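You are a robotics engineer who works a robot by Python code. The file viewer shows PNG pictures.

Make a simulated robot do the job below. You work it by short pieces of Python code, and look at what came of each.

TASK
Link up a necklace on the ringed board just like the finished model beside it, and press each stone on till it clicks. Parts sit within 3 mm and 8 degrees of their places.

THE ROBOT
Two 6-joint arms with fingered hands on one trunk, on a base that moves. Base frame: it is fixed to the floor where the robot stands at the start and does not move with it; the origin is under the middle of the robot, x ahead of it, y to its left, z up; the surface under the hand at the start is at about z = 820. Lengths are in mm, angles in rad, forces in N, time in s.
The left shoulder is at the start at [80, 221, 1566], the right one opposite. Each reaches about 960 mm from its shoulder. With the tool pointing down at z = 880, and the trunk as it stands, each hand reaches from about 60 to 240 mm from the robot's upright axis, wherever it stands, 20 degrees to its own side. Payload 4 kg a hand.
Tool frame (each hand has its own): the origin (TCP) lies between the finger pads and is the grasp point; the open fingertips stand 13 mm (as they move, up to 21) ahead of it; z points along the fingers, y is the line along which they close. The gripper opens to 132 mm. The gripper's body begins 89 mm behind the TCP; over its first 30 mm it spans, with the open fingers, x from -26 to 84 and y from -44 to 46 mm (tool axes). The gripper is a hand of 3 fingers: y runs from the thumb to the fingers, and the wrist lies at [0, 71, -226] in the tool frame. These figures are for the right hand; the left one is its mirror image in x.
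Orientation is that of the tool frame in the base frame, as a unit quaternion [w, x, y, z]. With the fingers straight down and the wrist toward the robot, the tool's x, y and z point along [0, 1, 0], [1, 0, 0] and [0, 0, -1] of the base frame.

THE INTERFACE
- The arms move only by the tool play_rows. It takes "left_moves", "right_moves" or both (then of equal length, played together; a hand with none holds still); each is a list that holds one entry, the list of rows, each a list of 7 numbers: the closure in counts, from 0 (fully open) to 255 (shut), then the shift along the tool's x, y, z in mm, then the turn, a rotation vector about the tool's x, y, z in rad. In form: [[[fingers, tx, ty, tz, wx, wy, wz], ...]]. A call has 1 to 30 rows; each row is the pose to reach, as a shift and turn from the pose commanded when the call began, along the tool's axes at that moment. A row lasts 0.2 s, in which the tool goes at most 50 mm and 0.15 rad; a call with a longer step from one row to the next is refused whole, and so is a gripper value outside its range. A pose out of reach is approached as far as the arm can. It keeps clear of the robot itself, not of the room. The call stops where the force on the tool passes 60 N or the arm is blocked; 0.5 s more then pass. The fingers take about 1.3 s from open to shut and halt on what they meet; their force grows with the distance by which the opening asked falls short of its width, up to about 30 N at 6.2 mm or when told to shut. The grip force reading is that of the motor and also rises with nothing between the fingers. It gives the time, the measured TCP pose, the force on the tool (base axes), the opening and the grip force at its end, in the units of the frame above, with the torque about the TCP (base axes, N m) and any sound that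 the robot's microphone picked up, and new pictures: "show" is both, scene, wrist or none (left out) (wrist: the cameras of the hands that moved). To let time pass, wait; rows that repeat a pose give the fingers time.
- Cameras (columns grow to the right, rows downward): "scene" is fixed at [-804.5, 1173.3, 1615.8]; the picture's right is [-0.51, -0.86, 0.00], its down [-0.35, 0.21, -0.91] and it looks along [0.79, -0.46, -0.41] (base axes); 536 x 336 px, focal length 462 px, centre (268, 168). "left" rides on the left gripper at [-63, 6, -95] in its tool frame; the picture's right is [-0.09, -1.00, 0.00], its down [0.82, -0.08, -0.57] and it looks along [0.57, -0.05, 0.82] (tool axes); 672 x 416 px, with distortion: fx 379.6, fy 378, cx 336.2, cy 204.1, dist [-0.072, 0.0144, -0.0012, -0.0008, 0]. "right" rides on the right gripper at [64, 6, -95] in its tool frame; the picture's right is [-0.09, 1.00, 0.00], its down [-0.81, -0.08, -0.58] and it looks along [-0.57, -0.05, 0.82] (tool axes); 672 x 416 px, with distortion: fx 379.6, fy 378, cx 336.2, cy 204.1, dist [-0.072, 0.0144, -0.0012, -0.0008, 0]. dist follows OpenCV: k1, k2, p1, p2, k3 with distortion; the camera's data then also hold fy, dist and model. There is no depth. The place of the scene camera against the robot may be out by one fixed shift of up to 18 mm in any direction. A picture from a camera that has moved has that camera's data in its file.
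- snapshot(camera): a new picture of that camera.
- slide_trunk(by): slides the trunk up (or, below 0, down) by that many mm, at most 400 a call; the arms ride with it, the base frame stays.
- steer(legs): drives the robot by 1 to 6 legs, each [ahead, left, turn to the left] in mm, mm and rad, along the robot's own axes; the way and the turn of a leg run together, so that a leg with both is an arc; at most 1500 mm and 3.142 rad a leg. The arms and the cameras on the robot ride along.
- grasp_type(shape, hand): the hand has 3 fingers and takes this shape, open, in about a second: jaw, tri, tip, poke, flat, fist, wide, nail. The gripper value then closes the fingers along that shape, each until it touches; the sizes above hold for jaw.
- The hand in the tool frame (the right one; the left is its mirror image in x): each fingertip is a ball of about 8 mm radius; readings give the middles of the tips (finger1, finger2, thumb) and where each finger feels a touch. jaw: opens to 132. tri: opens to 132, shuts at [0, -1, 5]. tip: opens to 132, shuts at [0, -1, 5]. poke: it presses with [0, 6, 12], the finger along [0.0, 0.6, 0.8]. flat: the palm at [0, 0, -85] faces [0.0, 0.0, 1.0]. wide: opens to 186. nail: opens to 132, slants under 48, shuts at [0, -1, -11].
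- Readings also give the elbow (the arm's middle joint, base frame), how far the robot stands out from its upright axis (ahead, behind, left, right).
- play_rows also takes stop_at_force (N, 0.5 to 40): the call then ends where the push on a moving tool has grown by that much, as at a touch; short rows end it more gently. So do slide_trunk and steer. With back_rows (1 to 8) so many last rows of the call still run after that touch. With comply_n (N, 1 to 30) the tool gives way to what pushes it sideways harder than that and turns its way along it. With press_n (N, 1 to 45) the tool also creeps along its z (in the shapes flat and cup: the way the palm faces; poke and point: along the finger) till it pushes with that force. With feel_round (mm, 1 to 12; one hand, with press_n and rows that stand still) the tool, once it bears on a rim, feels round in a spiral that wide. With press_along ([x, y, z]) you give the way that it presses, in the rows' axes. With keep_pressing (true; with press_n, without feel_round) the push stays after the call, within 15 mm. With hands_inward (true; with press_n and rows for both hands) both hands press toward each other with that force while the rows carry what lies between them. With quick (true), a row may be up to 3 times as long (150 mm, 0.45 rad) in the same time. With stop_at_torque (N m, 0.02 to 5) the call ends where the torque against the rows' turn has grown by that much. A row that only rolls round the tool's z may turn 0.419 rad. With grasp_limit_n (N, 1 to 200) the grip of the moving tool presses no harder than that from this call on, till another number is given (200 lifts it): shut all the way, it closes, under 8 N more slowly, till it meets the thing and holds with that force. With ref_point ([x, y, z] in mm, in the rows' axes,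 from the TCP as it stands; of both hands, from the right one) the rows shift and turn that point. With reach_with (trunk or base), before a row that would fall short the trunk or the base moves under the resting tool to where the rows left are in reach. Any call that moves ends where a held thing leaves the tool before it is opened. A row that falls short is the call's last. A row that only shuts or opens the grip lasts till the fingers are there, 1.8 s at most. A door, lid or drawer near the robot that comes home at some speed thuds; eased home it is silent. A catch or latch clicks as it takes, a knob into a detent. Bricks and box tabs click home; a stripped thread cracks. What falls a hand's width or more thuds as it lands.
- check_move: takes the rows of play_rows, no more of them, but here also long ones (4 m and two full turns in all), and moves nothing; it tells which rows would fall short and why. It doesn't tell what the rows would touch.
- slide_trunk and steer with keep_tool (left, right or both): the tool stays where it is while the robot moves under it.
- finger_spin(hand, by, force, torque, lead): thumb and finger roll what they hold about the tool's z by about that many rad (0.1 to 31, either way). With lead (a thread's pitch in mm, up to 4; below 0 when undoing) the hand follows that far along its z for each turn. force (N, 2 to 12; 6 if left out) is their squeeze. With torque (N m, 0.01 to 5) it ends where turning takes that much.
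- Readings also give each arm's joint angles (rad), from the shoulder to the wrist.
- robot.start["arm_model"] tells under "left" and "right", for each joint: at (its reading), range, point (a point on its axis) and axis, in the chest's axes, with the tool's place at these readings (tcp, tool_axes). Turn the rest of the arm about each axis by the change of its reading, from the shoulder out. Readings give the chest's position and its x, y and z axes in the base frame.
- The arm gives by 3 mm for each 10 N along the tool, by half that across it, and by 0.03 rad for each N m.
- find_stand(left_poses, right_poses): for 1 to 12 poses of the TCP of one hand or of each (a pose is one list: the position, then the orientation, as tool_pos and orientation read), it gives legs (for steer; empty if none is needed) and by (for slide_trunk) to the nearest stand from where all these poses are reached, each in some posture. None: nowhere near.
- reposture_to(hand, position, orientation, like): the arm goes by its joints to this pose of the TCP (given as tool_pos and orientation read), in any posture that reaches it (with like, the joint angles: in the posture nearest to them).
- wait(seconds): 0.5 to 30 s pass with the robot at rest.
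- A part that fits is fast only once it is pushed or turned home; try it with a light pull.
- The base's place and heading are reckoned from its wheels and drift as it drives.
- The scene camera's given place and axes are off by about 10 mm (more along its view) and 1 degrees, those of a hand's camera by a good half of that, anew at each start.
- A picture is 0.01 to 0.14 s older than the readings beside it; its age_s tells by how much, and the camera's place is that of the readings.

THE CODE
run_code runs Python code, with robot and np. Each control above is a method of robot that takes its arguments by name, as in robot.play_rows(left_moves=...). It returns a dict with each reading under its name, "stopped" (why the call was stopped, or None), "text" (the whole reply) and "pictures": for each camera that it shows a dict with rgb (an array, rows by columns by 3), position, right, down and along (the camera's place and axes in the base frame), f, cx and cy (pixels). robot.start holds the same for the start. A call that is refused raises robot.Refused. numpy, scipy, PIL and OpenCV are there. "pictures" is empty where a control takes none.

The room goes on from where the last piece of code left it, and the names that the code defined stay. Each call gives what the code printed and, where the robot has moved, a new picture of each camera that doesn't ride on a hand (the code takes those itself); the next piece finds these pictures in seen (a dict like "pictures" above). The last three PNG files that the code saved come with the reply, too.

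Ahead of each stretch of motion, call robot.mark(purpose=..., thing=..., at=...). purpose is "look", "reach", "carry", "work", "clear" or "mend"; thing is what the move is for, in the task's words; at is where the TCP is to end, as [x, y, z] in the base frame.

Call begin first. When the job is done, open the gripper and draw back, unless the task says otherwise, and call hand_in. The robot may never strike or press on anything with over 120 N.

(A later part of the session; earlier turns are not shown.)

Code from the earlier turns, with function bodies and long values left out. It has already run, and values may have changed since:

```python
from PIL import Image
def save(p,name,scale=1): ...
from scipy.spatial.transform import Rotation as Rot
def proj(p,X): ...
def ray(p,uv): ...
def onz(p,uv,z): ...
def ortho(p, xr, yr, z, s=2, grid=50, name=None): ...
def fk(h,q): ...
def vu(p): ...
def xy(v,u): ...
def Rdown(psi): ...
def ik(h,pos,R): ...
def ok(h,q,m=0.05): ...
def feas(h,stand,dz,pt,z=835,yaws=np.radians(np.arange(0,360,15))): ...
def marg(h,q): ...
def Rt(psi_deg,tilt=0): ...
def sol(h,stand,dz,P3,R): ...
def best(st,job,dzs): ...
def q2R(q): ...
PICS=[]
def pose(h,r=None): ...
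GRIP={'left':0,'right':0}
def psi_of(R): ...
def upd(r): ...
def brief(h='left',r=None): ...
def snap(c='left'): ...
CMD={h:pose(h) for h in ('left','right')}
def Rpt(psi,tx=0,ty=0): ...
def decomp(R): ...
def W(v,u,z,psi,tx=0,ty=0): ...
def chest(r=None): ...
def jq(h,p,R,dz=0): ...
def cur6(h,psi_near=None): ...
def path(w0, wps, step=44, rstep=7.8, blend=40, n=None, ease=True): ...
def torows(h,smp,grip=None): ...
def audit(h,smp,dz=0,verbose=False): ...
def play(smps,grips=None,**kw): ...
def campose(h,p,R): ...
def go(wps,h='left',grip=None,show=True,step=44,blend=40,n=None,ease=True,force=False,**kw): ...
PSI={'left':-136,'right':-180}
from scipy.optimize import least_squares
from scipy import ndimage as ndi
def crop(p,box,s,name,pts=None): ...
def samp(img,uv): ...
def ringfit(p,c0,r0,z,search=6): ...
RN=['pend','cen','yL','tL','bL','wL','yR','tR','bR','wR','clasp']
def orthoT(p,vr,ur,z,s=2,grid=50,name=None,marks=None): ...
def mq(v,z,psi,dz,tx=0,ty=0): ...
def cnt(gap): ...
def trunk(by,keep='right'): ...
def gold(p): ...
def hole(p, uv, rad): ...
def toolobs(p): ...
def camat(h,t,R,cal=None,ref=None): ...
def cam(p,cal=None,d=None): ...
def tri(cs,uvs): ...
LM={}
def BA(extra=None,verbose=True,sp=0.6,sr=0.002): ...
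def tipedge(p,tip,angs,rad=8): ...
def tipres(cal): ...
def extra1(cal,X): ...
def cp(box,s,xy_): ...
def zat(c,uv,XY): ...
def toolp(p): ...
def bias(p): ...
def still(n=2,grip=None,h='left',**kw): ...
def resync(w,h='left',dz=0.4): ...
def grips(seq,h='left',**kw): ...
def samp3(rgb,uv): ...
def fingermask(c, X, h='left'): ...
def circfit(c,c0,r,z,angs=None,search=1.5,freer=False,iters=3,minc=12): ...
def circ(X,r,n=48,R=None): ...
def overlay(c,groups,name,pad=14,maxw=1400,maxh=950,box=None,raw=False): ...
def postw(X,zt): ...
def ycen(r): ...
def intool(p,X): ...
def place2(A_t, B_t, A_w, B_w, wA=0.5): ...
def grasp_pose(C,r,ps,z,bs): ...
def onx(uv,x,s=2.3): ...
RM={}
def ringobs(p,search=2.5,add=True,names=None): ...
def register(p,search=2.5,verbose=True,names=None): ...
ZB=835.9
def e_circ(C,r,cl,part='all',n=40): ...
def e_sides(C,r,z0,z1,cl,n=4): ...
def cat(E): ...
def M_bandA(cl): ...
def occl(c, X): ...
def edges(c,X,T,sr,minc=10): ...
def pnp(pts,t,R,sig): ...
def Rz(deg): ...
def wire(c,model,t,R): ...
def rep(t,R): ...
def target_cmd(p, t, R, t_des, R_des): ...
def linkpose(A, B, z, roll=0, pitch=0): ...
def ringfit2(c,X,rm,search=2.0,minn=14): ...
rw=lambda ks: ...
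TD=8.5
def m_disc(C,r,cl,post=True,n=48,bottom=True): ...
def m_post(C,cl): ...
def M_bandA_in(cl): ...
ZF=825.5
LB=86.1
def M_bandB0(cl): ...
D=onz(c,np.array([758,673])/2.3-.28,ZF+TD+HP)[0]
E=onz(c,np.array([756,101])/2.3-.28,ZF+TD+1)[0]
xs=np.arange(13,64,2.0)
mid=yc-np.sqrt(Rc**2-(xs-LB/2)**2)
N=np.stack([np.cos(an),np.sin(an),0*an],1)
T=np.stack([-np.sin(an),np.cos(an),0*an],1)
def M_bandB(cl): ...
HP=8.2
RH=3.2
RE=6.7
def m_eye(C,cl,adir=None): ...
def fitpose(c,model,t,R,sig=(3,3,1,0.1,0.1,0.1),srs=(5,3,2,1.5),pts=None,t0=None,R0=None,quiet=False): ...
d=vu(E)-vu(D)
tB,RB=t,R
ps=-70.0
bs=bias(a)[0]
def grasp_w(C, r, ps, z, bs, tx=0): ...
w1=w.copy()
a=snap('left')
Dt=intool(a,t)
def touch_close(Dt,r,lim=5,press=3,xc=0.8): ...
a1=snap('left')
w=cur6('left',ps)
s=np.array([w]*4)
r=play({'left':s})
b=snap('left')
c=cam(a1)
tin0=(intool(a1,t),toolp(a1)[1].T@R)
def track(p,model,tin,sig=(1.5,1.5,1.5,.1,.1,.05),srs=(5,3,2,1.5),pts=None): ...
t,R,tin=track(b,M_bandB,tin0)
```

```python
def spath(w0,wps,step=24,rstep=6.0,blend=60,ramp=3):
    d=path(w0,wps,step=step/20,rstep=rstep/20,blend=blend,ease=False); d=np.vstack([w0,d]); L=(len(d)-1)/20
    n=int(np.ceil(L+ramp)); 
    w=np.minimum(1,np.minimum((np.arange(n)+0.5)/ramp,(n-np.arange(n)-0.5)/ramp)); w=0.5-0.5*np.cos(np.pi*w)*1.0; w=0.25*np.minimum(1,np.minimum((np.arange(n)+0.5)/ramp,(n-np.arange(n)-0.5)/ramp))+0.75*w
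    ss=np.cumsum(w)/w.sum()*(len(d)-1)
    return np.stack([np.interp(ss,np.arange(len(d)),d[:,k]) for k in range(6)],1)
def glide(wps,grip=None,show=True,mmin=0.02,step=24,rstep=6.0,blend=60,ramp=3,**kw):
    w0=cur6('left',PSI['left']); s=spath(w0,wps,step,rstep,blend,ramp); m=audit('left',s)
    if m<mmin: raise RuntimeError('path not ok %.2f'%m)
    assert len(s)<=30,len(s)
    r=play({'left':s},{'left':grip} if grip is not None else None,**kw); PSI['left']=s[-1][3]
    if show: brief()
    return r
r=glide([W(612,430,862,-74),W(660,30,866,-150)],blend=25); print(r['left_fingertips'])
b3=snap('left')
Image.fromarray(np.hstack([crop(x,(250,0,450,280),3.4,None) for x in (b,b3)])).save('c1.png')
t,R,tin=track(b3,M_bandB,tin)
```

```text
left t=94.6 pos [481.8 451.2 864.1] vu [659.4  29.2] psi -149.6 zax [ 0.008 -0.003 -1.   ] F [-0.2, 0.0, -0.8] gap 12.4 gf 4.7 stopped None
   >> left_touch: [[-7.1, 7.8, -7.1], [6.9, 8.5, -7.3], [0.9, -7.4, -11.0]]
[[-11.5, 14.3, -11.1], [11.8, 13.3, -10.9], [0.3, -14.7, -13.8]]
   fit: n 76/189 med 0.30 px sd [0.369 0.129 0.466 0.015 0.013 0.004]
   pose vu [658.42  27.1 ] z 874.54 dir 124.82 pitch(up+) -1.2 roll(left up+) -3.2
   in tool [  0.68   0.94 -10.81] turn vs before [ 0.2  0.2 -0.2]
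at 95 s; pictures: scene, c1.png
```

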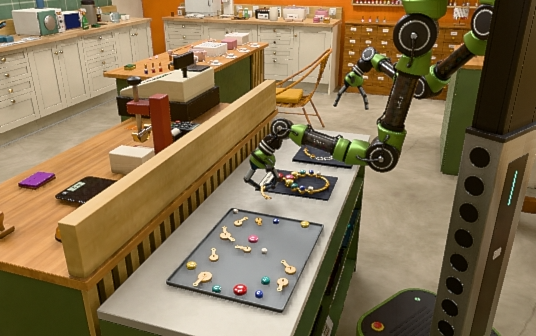

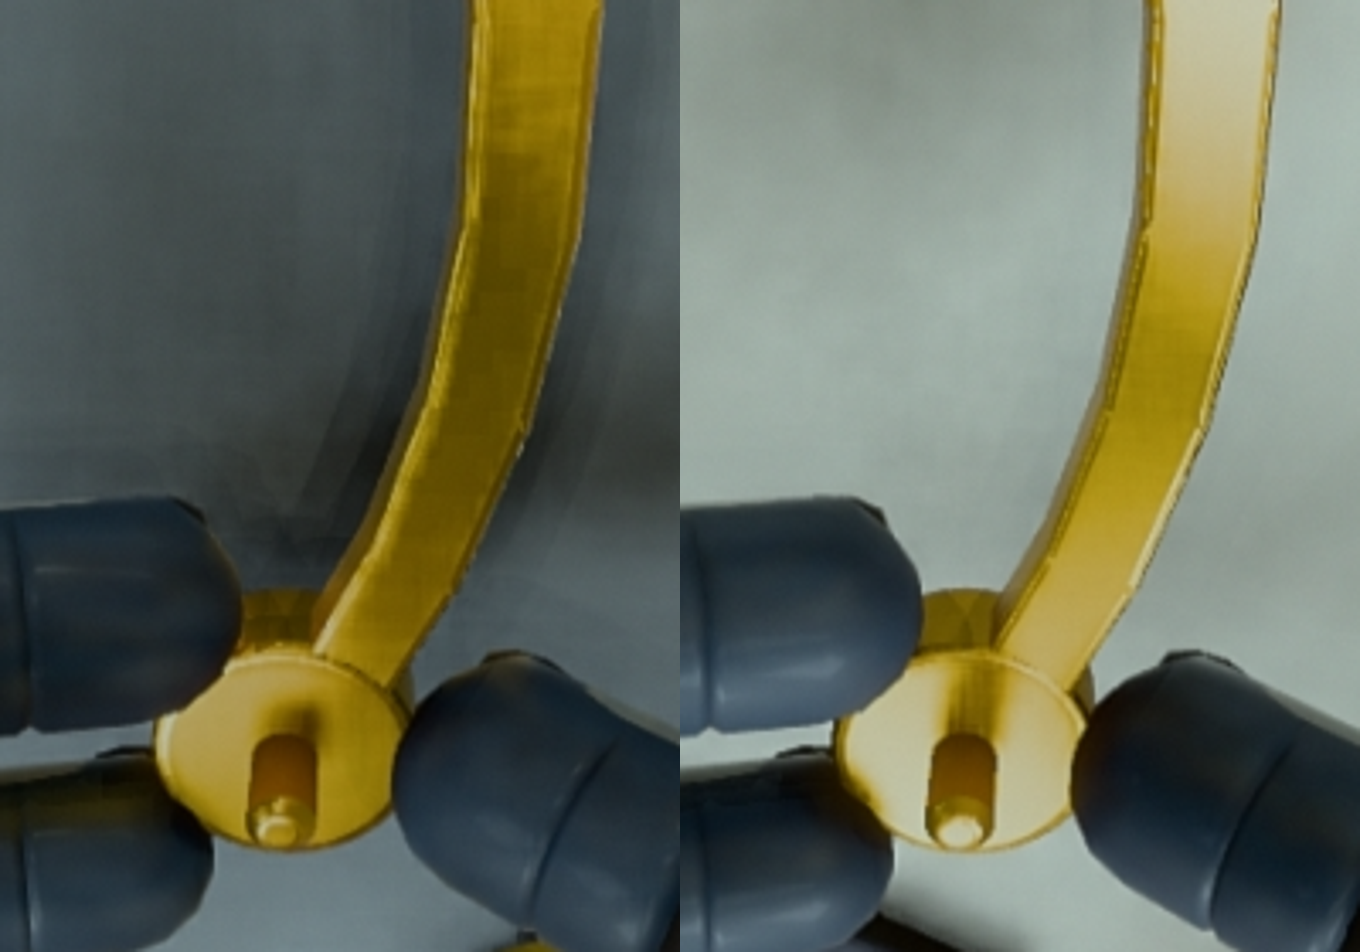

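```python
def linkpose(A,B,z,roll=0,pitch=0):
    d=vu(B)-vu(A); R=Rz(np.degrees(np.arctan2(d[1],d[0])))@Rot.from_euler('YX',[-pitch,roll],degrees=True).as_matrix()
    return np.r_[A[:2],z]+R@[0,0,TD],R
td,Rd=linkpose(LM['wR'],LM['clasp'],ZB+15,-1.5,0)
PSI['left']=-200; w=target_cmd(b3,t,R,td,Rd); PSI['left']=-150; print(vu(w),w[2:])
w1=w.copy(); w1[2]=870; w1[:2]+=xy(8,20)
wps=[W(700,-150,873,-172),w1,w]
r=glide(wps,blend=40); print(r['left_fingertips'])
b=snap('left'); br=snap('right'); save(b,'left.png',2.3); _=crop(br,(170,170,330,290),8,'right.png')
```

```text
[ 578.8912608  -521.88945578] [ 850.84256748 -219.65588107   -1.74769935   -1.01274469]
left t=101.4 pos [780.  -21.  851.3] vu [ 578.7 -523.4] psi -219.4 zax [-0.028  0.02  -0.999] F [0.2, 0.1, -0.5] gap 11.7 gf 4.3 stopped None
   >> left_touch: [[-7.3, 8.2, -2.6], [6.1, 7.9, -5.7], [-0.4, -6.8, -10.7]]
[[-12.1, 12.4, -10.4], [11.9, 13.8, -11.8], [0.3, -14.7, -13.8]]
at 101 s; pictures: scene, left.png, right.png
```

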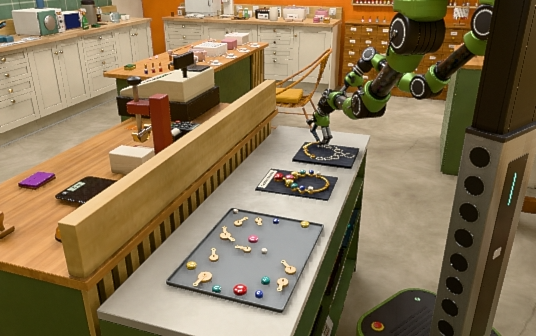

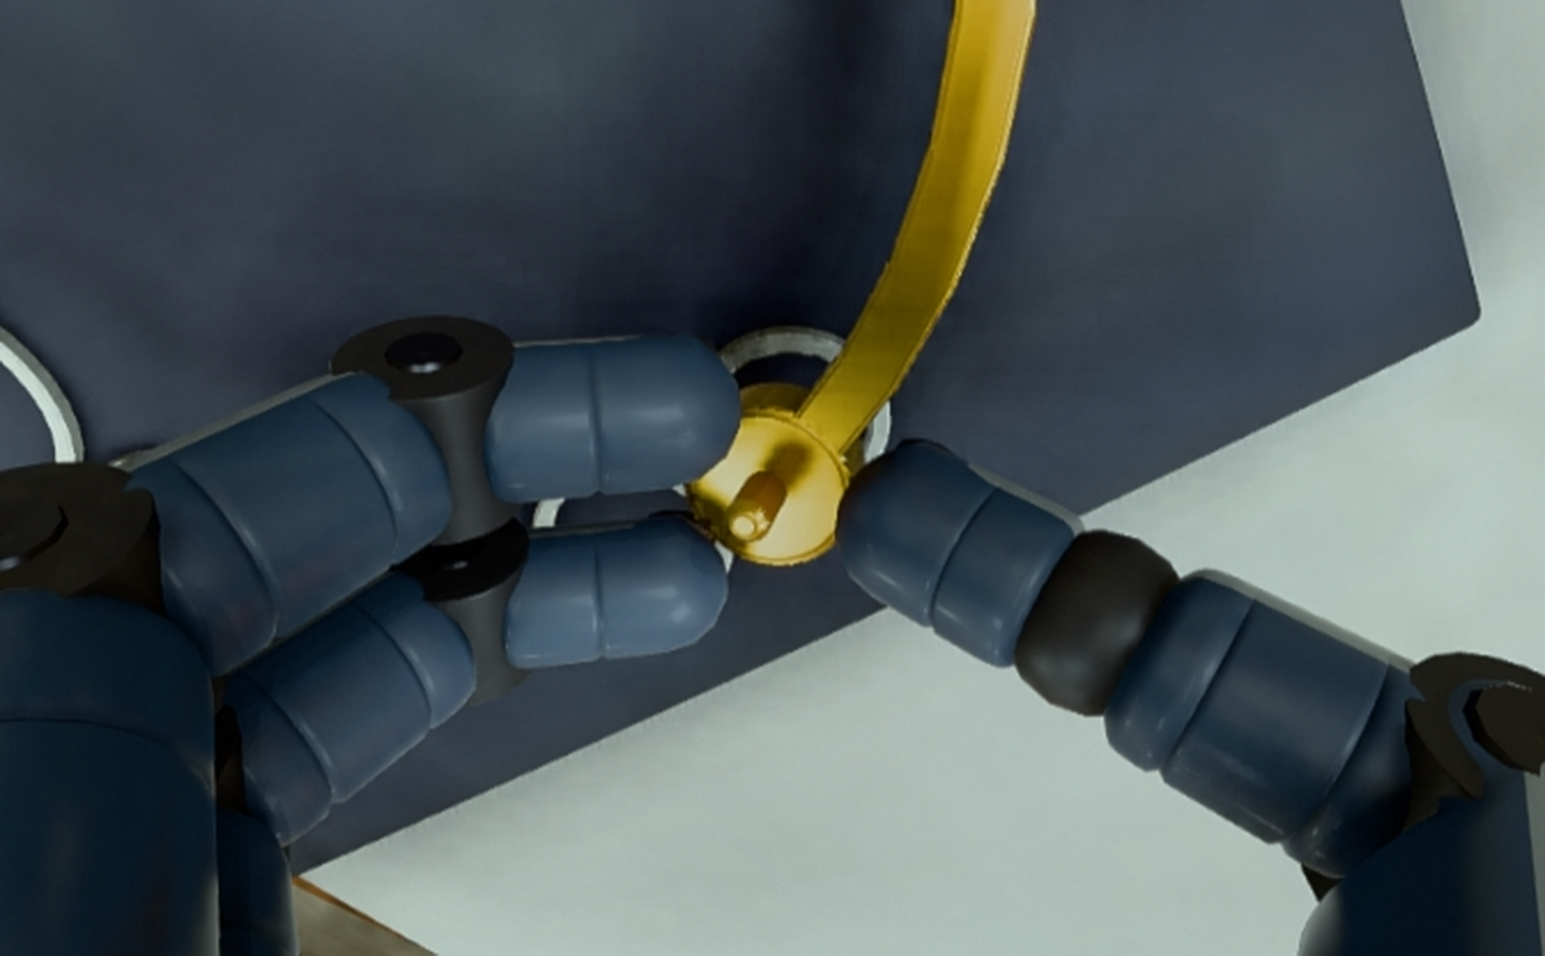

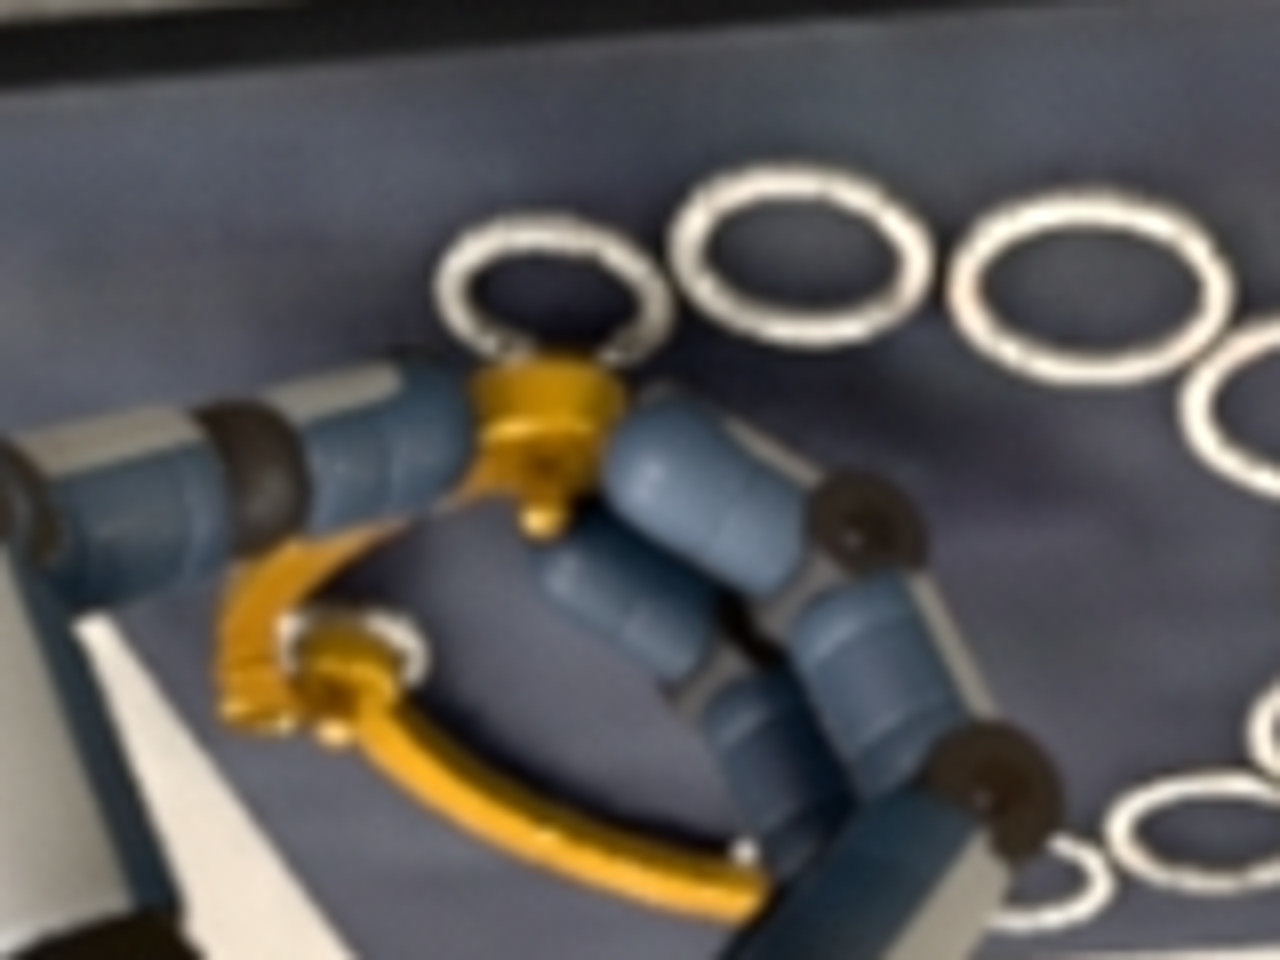

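```python
register(b); register(br); cL,cR=cam(b),cam(br); bxr=(170,170)
tp,tR=toolp(b); t=tp+tR@tin[0]; R=tR@tin[1]; rep(t,R)
pts=[(cL,[0,0,HP],np.array([746,526])/2.3-.28,0.7),(cL,[0,0,0],np.array([770,488])/2.3-.28,1.2),(cR,[0,0,HP],cp(bxr,8,(540,520)),0.7),(cR,[LB,0,1],cp(bxr,8,(257,708)),2.0)]
t,R=pnp(pts,t,R,(3,3,3,.5,.5,.5)); rep(t,R)
t,R=fitpose(cL,M_bandB,t,R,sig=(3,3,3,.2,.2,.2),srs=(12,8,5,3,2,1.5),pts=pts[2:]); rep(t,R)
X=t+R@[LB,0,0]; print('eye',vu(X),X[2],'foot',vu(t+R@[69,-8.5,-TD]),(t+R@[69,-8.5,-TD])[2])
overlay(cL,[wire(cL,M_bandB,t,R)],'c1.png',box=(280,0,480,270)); overlay(cR,[wire(cR,M_bandB,t,R)],'c2.png',box=(180,190,270,280),raw=True)
```

```text
no rings
reg 60 ['pend', 'cen', 'yL', 'tL', 'yR', 'tR', 'bR', 'wR', 'clasp'] d [0.11 0.08 0.29] [ 0.0003 -0.0001  0.    ] res 0.83
   pose vu [ 576.49 -523.81] z 861.27 dir 55.02 pitch(up+) 0.5 roll(left up+) -1.8
   pnp res [-0.3 -0.3 -0.2  0.8 -1.4 -0.6 -0.   0.4]
   pose vu [ 577.76 -522.23] z 859.80 dir 48.34 pitch(up+) -6.0 roll(left up+) -16.3
   fit: n 80/189 med 0.23 px sd [0.077 0.259 0.349 0.011 0.014 0.005]
   pose vu [ 577.2  -522.04] z 859.84 dir 48.38 pitch(up+) -5.8 roll(left up+) -13.7
eye [ 634.09099159 -458.0048889 ] 851.1530700027657 foot [ 630.06239548 -478.02277552] 846.6848904071545
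c1.png box (280, 0, 480, 270) scale 3
c2.png box (180, 190, 270, 280) scale 7
at 101 s; pictures: c1.png, c2.png
```

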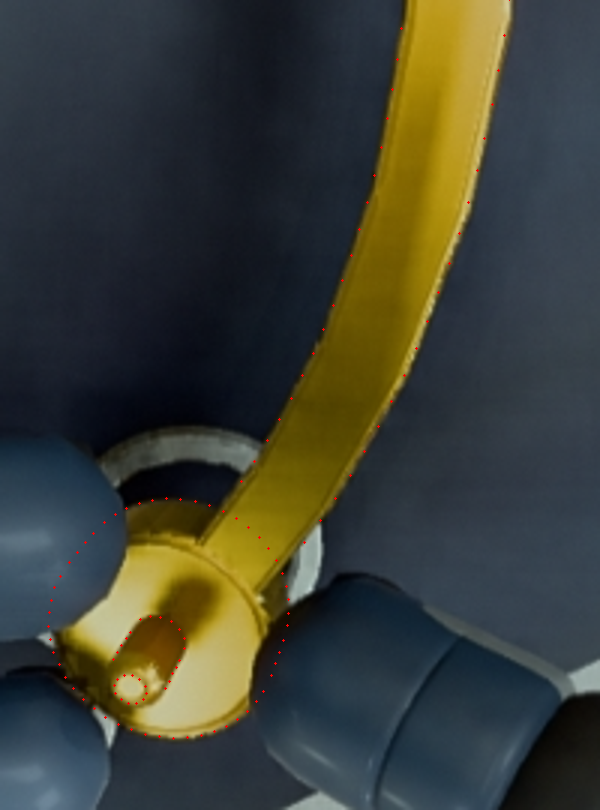

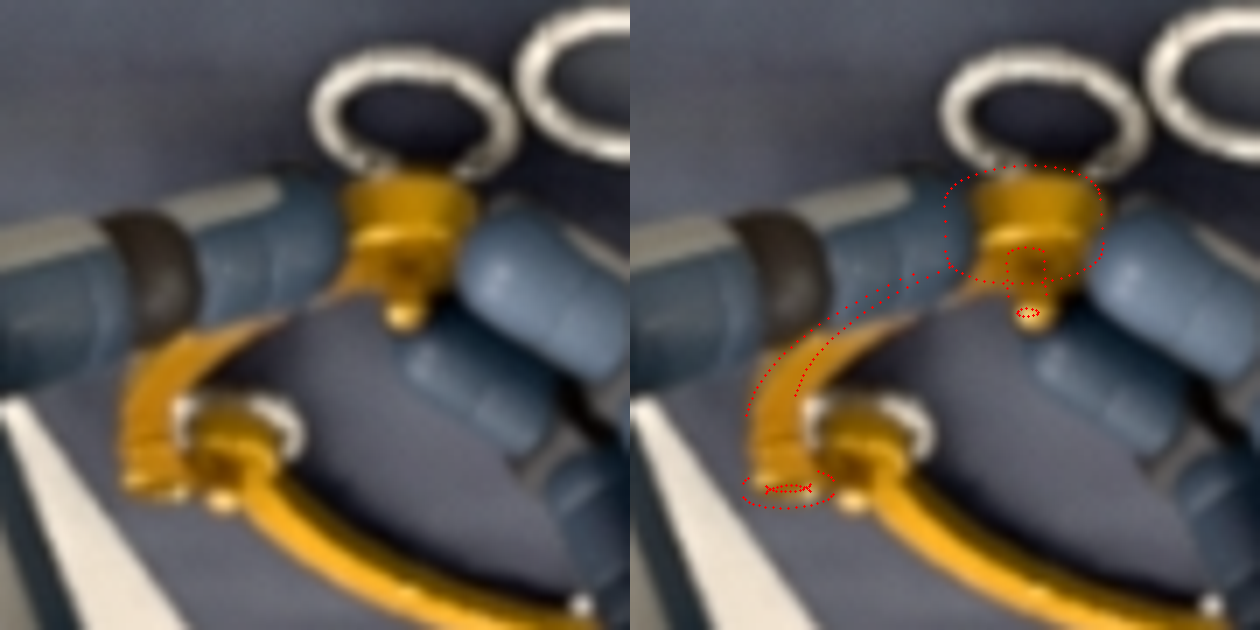

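```python
tin=(intool(b,t),toolp(b)[1].T@R)
def Rdpr(d,pitch,roll): return Rz(d)@Rot.from_euler('YX',[-pitch,roll],degrees=True).as_matrix()
wa=target_cmd(b,t,R,t+[0,0,0.5],Rdpr(48.2,-1.5,-12))
td,Rd=linkpose(LM['wR'],LM['clasp'],ZB+14.5,-9,-1.5); wb=target_cmd(b,t,R,td,Rd); print(wa[2:],wb[2:],vu(wb))
robot.mark(purpose='mend',thing='band with the eye',at=wb[:3].round().tolist())
r=glide([wa,wb],step=6,rstep=2.0,blend=3,ramp=1.5); print(r['left_fingertips'])
b=snap('left'); br=snap('right'); register(b); register(br); cL,cR=cam(b),cam(br)
t,R,tin=track(b,M_bandB,tin,srs=(8,5,3,2,1.5))
X=t+R@[LB,0,0]; print('eye',vu(X),X[2])
overlay(cL,[wire(cL,M_bandB,t,R),rw(['wR'])],'c1.png',box=(280,0,480,270)); _=overlay(cR,[wire(cR,M_bandB,t,R)],'c2.png',box=(180,190,270,280),raw=True); _=crop(br,(185,235,245,280),20,'c3.png')
```

```text
[ 851.26933321 -219.90222335   -3.40616089   -5.36346679] [ 849.68279905 -213.13514074   -6.40800429   -5.45319373] [ 577.66820764 -521.97975201]
left t=104.2 pos [778.2 -21.6 847.8] vu [ 576.9 -522.7] psi -212.7 zax [-0.119  0.083 -0.989] F [-0.4, 1.0, -0.5] gap 12.3 gf 5.4 stopped None
   >> left_touch: [[-6.6, 8.7, -4.2], [6.8, 8.0, -5.4], [0.5, -7.4, -11.3]]
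[[-12.1, 12.1, -10.1], [11.9, 13.8, -11.8], [0.3, -14.2, -12.8]]
no rings
reg 62 ['pend', 'cen', 'yL', 'tL', 'yR', 'tR', 'bR', 'wR'] d [0.12 0.06 0.26] [ 0.0005 -0.      0.    ] res 1.0
   fit: n 77/189 med 0.27 px sd [0.073 0.342 0.527 0.013 0.014 0.004]
   pose vu [ 576.63 -522.98] z 857.72 dir 55.05 pitch(up+) -0.9 roll(left up+) -9.1
   in tool [-1.11  1.41 -9.41] turn vs before [ 0.1 -0.6 -0. ]
eye [ 625.95160607 -452.4231194 ] 856.3520159461476
c1.png box (280, 0, 480, 270) scale 3
c2.png box (180, 190, 270, 280) scale 7
at 104 s; pictures: scene, c1.png, c2.png, c3.png
```

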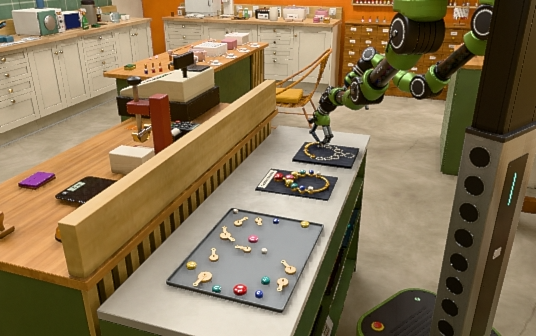

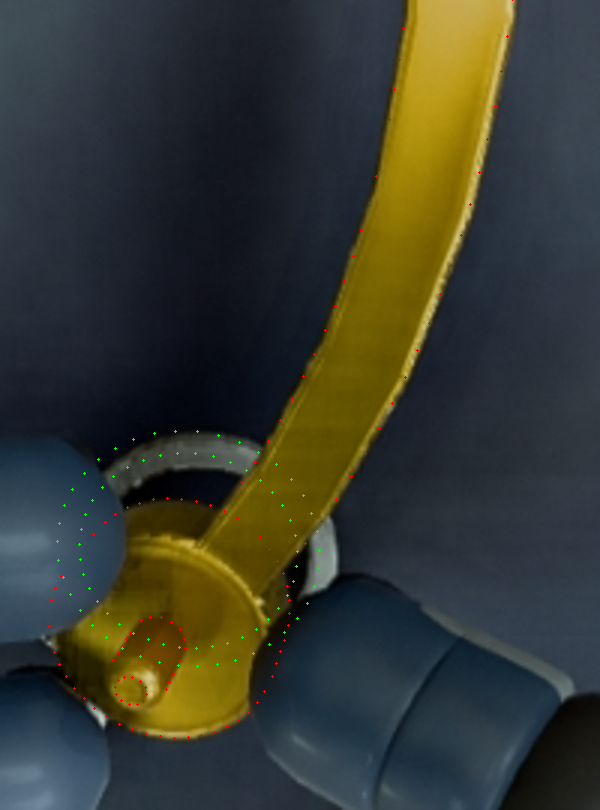

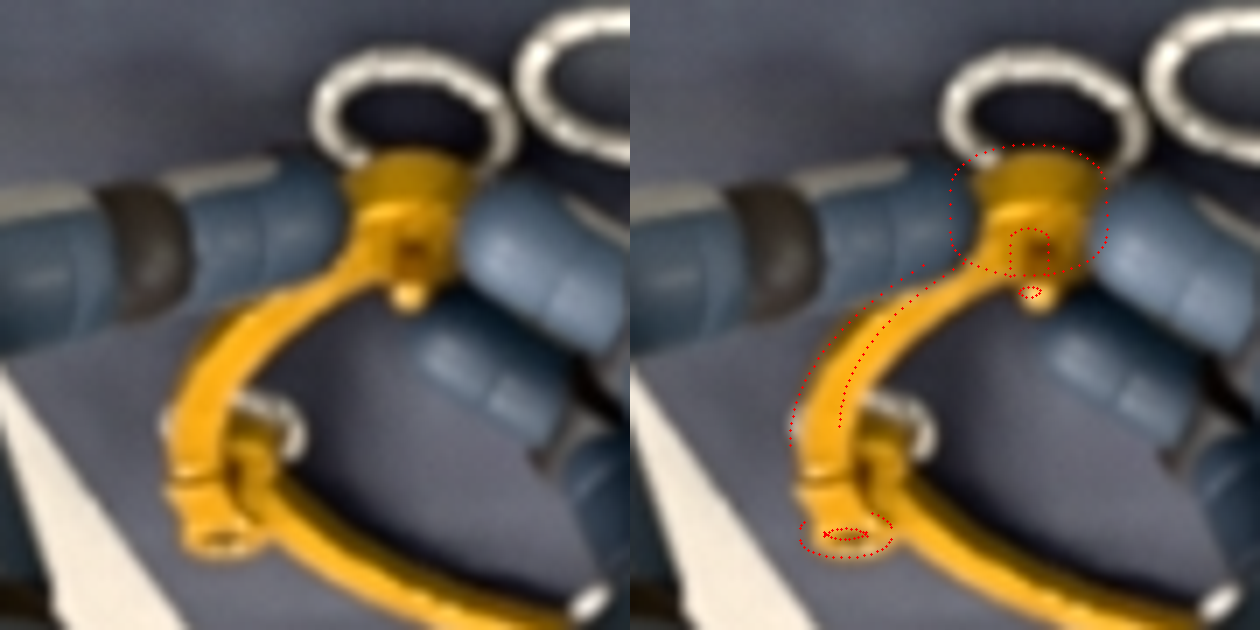

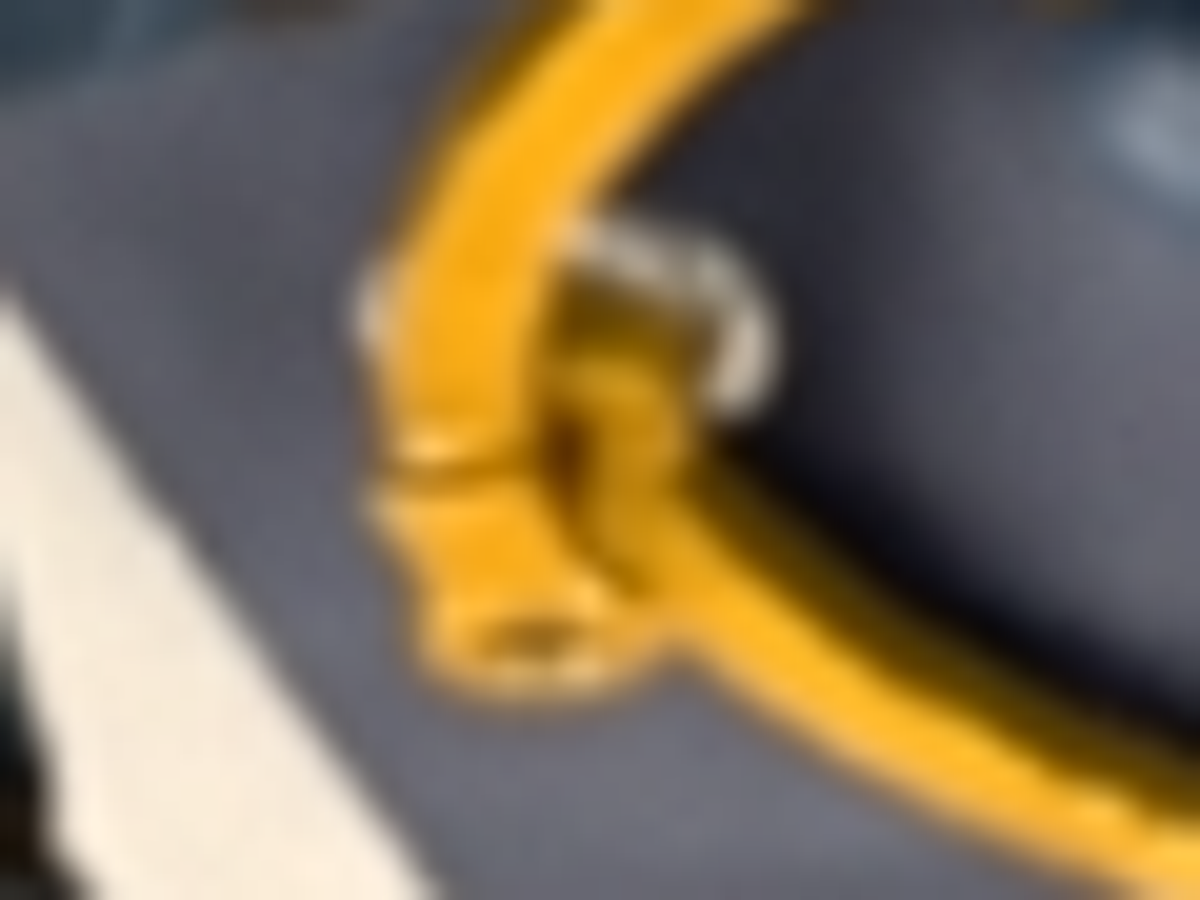

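```python
def ringpts(c,X,rm,sr):
    white=c['rgb'].min(2).astype(float); an=np.linspace(0,2*np.pi,90,endpoint=False); U=np.stack([np.cos(an),np.sin(an),0*an],1)
    vis=~occl(c,np.asarray(X)+U*rm); rs=np.arange(-3-sr,3+sr,0.08); uv=proj(c,np.asarray(X)+U[:,None]*(rm+rs)[None,:,None]); v=samp(white,uv)
    ins=(uv[...,0].min(1)>1)&(uv[...,0].max(1)<670)&(uv[...,1].min(1)>1)&(uv[...,1].max(1)<414)&vis; out=[]
    vs=ndi.uniform_filter1d(v,15,axis=1); left=c['src']['cam']=='left'
    for j in np.where(ins)[0]:
        k0=np.argmax(np.where(np.abs(rs)<=sr,vs[j],0)); mid=vs[j,k0]
        if mid<75: continue
        col=samp3(c['rgb'],uv[j,k0][None])[0]
        if abs(col[0]-col[2])>0.22*mid+6: continue
        th=mid*0.72; k=m=k0
        if v[j,k0]<th: continue
        while k<len(rs)-1 and v[j,k]>th: k+=1
        while m>0 and v[j,m]>th: m-=1
        if k==len(rs)-1 or m==0: continue
        ro=rs[k]-0.08*(th-v[j,k])/(v[j,k-1]-v[j,k]); ri=rs[m]+0.08*(th-v[j,m])/(v[j,m+1]-v[j,m])
        if left and not 1.8<ro-ri<3.1: continue
        if not left and not 2<ro-ri<5: continue
        out.append(proj(c,np.asarray(X)+U[j]*(rm+(ro+ri)/2)))
    return np.reshape(out,(-1,2))
def boardpts(c,sr):
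    out=[]
    for j in range(4):
        A,B=BC[j],BC[(j+1)%4]; T=(B-A)/np.linalg.norm(B-A); n=np.array([T[1],-T[0],0]); n*=np.sign(n@(A-BC.mean(0)))
        if (c['position']-A)@n>-8: continue
        X=A+np.linspace(0.04,0.96,24)[:,None]*(B-A); q,nv,good=edges(c,X,np.tile(T,(24,1)),sr,25)
        o=samp3(c['rgb'],proj(c,X+n*3)).mean(1); i=samp3(c['rgb'],proj(c,X-n*3)); good&=(o>i.mean(1)+40)&(i[:,2]>i[:,0])
        if good.sum()>2: out.append((j,A,n,q[good]))
    return out
def register(p,verbose=True,names=None,useboard=True):
    p['d']=np.zeros(6)
    for sr in (2.0,1.0,0.7):
        c=cam(p); rp=[(k,ringpts(c,LM[k],RM[k],sr)) for k in names or RN if np.all(np.abs(proj(c,LM[k])-[336,208])<[420,300])]; rp=[x for x in rp if len(x[1])>3]
        bp=boardpts(c,sr*3.5) if useboard else []
        if not rp and not bp: print('nothing to register on'); return
        def f(d):
            c=cam(p,None,d); e=[np.linalg.norm((onz(c,q,LM[k][2])-LM[k])[:,:2],axis=1)-RM[k] for k,q in rp]+[((onz(c,q,ZB)-A)@n)*0.7 for j,A,n,q in bp]
            e=np.concatenate(e); fs=sr*0.25
            return np.r_[d/np.array([.7]*3+[.002]*3),np.sign(e)*fs*np.sqrt(np.log1p((e/fs)**2))/0.35]
        s=least_squares(f,p['d'],x_scale=[1]*3+[.003]*3); p['d']=s.x
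    if verbose: print('reg',p['id'],{k:len(q) for k,q in rp},{j:len(q) for j,A,n,q in bp},'d',s.x[:3].round(2),s.x[3:].round(4),'med %.2f'%(np.median(np.abs(s.fun[6:]))*0.35))
BC=np.array([[*xy(*q),ZB] for q in [(656.2,-344.3),(658.6,-560.8),(400,-563),(398,-346)]])
print(vu(onz(cam(PICS[5]),np.array([[1084,610],[672,780],[231,490],[655,84]])/2-.25,ZB)))
BC[2:]=onz(cam(PICS[5]),np.array([[231,490],[655,84]])/2-.25,ZB)
EP={j:[] for j in range(4)}
for i in (5,7,39,41,46,48,50):
    register(PICS[i],useboard=False,verbose=False); c=cam(PICS[i])
    for j,A,n,q in boardpts(c,6): X=onz(c,q,ZB); EP[j].append(X); print(i,j,len(q),np.median((X-A)@n).round(2),np.std((X-A)@n).round(2))
```

```text
[[ 655.6481106  -343.80981519]
 [ 657.78324481 -560.15388797]
 [ 406.17705318 -562.52025573]
 [ 403.49882347 -344.2248875 ]]
5 0 24 1.15 0.38
5 1 24 1.37 0.21
7 0 24 1.25 0.45
39 0 17 0.86 0.3
39 1 3 1.15 0.02
41 0 15 1.02 0.16
41 1 3 1.9 0.08
46 0 12 1.66 0.18
46 3 9 0.17 0.24
48 0 12 1.7 0.11
48 3 8 0.0 0.21
50 0 14 1.79 0.15
50 3 7 -0.1 0.2
at 104 s; pictures: none, as the robot has not moved
```

```python
BC[0,:2]+=xy(1.25,0); BC[1,:2]+=xy(1.25,-1.37); BC[2,:2]+=xy(0,-1.37)
register(b); register(br,useboard=False); cL,cR=cam(b),cam(br)
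# clasp post from the right camera's earlier picture, where it stood free
pr_=PICS[60]; register(pr_,useboard=False); 
im=pr_['rgb'].astype(float).sum(2); u0=cp((170,170),8,(337,733)); ys,xs_=np.mgrid[int(u0[1])-1:int(u0[1])+3,int(u0[0])-2:int(u0[0])+4]; wgt=np.clip(im[ys,xs_]-430,0,None); utip=np.array([(xs_*wgt).sum(),(ys*wgt).sum()])/wgt.sum(); print(u0,utip)
CP=tri([cam(PICS[52]),cam(pr_)],[cp((230,120),3.3,(724-693,909)),utip]); print('clasp tip',vu(CP),CP[2],'ring',vu(LM['clasp']))
print('on z=851.7',vu(onz(cam(pr_),utip,851.7)[0]))
pts=[(cR,[0,0,HP],cp((180,190),7,(408,297)),0.5),(cR,[LB,0,1.3],cp((185,235),20,(535,640)),0.4)]
t,R,tin=track(b,M_bandB,tin,srs=(3,2,1.5),pts=pts)
X=t+R@[LB,0,0]; print('eye',vu(X),X[2],'eye-post',vu(X-CP)); X=t+R@[0,0,-TD]; print('bottom - ring',vu(X-LM['wR']),X[2]-ZB)
overlay(cL,[wire(cL,M_bandB,t,R),rw(['wR','bR','tR'])],'c1.png',box=(200,100,440,270)); _=overlay(cR,[wire(cR,M_bandB,t,R),np.array([CP+[0,0,z] for z in range(-7,7)])],'c2.png',box=(185,235,245,280),raw=True)
```

```text
reg 61 {'cen': 13, 'wR': 13} {0: 6, 1: 17} d [-1.64  0.75  0.06] [ 0.0005 -0.0001 -0.0005] med 0.08
reg 62 {'pend': 69, 'cen': 60, 'yL': 60, 'tL': 53, 'bL': 26, 'wL': 11, 'yR': 82, 'tR': 90, 'bR': 90, 'wR': 64, 'clasp': 12} {} d [0.44 0.01 1.01] [-0.0011 -0.0009  0.0008] med 0.11
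reg 60 {'pend': 72, 'cen': 63, 'yL': 64, 'tL': 57, 'bL': 26, 'wL': 4, 'yR': 84, 'tR': 90, 'bR': 90, 'wR': 70, 'clasp': 23} {} d [0.29 0.   1.02] [-0.0011 -0.0012  0.0005] med 0.12
[211.6875 261.1875] [211.38782051 261.21634615]
clasp tip [ 625.55387093 -453.23391452] 852.4357560934058 ring [ 626.2799696  -453.32829415]
on z=851.7 [ 625.9057621  -452.26844561]
   fit: n 77/188 med 0.25 px sd [0.071 0.196 0.288 0.006 0.013 0.003]
   pose vu [ 575.84 -521.38] z 857.69 dir 54.92 pitch(up+) -1.1 roll(left up+) -8.7
   in tool [-1.07  1.41 -9.32] turn vs before [-0.4  0.1  0.2]
eye [ 625.31749375 -450.93109899] 856.0976384005905 eye-post [-0.23637718  2.30281553]
bottom - ring [-0.22035501  1.91655349] 13.38878496859843
c1.png box (200, 100, 440, 270) scale 5
c2.png box (185, 235, 245, 280) scale 10
at 104 s; pictures: c1.png, c2.png
```

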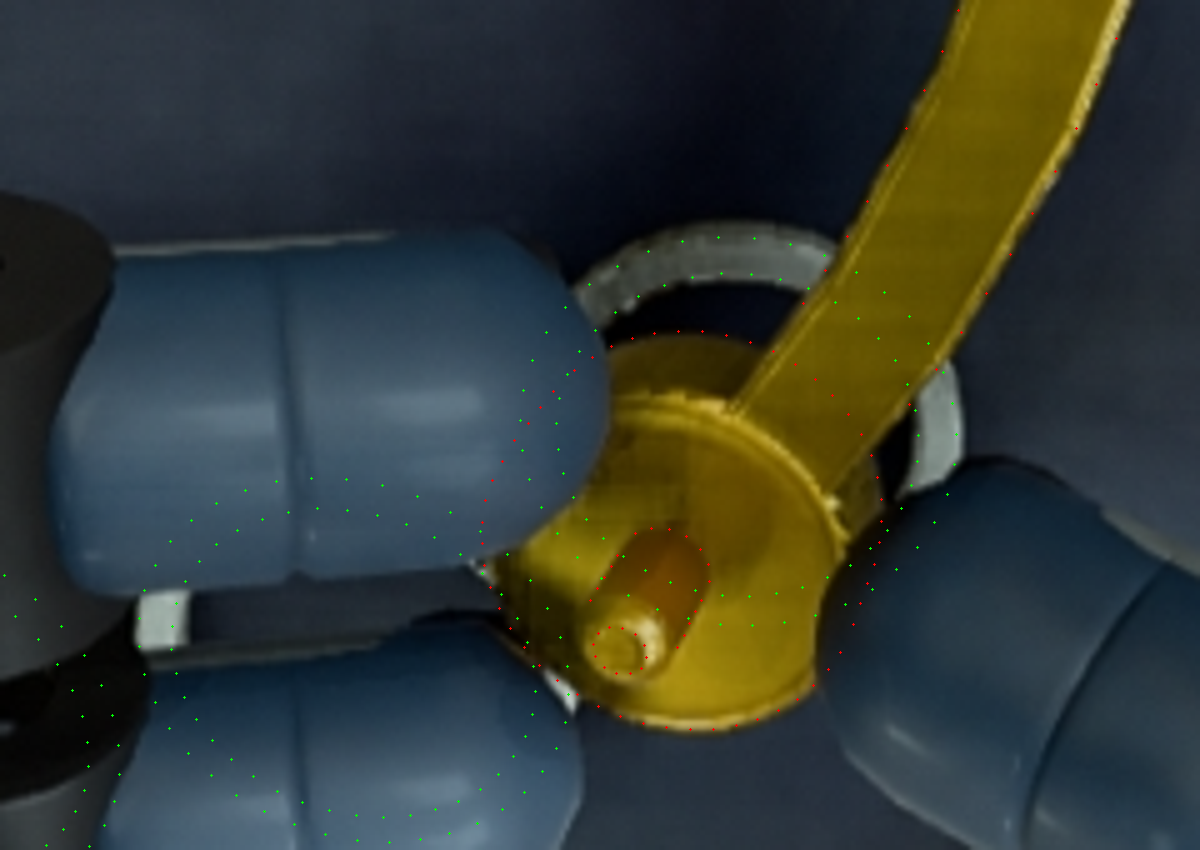

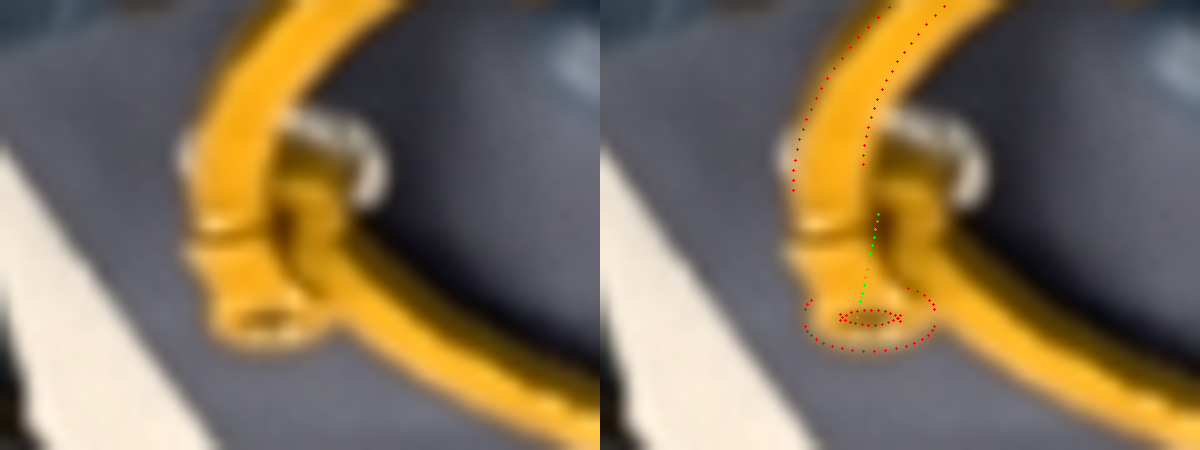

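```python
robot.mark(purpose='carry',thing='band with the eye',at=[*xy(577,-524).round(),839])
w1=cur6('left',PSI['left']); w1[:2]+=xy(0.2,-2.0)
s=np.array([w1]*5); s[:,2]-=[0.5,2,3.6,5.2,6.6]
r=play({'left':s},stop_at_force=2.5); resync(w1,dz=1.2); brief()
b=snap('left'); br=snap('right'); register(b); register(br,useboard=False,verbose=False); cL,cR=cam(b),cam(br)
t,R,tin=track(b,M_bandB,tin,srs=(5,3,2,1.5))
X=t+R@[LB,0,0]; print('eye',vu(X),X[2],'eye-post',vu(X-CP)); X=t+R@[0,0,-TD]; print('bottom - ring',vu(X-LM['wR']),X[2]-ZB)
overlay(cL,[wire(cL,M_bandB,t,R),rw(['wR','bR','tR'])],'c1.png',box=(200,100,440,270)); _=overlay(cR,[wire(cR,M_bandB,t,R),np.array([CP+[0,0,z] for z in range(-7,1)])],'c2.png',box=(185,235,245,280),raw=True); _=crop(br,(185,235,245,280),20,'c3.png')
```

```text
left t=105.8 pos [781.7 -22.9 842. ] vu [ 578.7 -526. ] psi -212.7 zax [-0.119  0.083 -0.989] F [0.3, -0.5, 0.0] gap 11.9 gf 3.4 stopped None
   >> left_touch: [[-6.4, 8.2, -3.8], [7.2, 7.9, -4.2], [-0.1, -6.8, -10.8]]
reg 63 {'wR': 5} {0: 5, 1: 17} d [-0.72  0.95 -0.88] [ 0.0006  0.     -0.0002] med 0.05
   fit: n 76/187 med 0.28 px sd [0.076 0.328 0.506 0.013 0.015 0.004]
   pose vu [ 577.14 -524.4 ] z 850.94 dir 55.34 pitch(up+) 2.7 roll(left up+) -9.9
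   in tool [-0.99  1.56 -9.48] turn vs before [ 1.2 -3.7 -0.9]
eye [ 626.05898904 -453.65588955] 854.9892535602474 eye-post [ 0.50511811 -0.42197503]
bottom - ring [ 1.5466487  -0.74266176] 6.672911492511844
c1.png box (200, 100, 440, 270) scale 5
c2.png box (185, 235, 245, 280) scale 10
at 106 s; pictures: scene, c1.png, c2.png, c3.png
```

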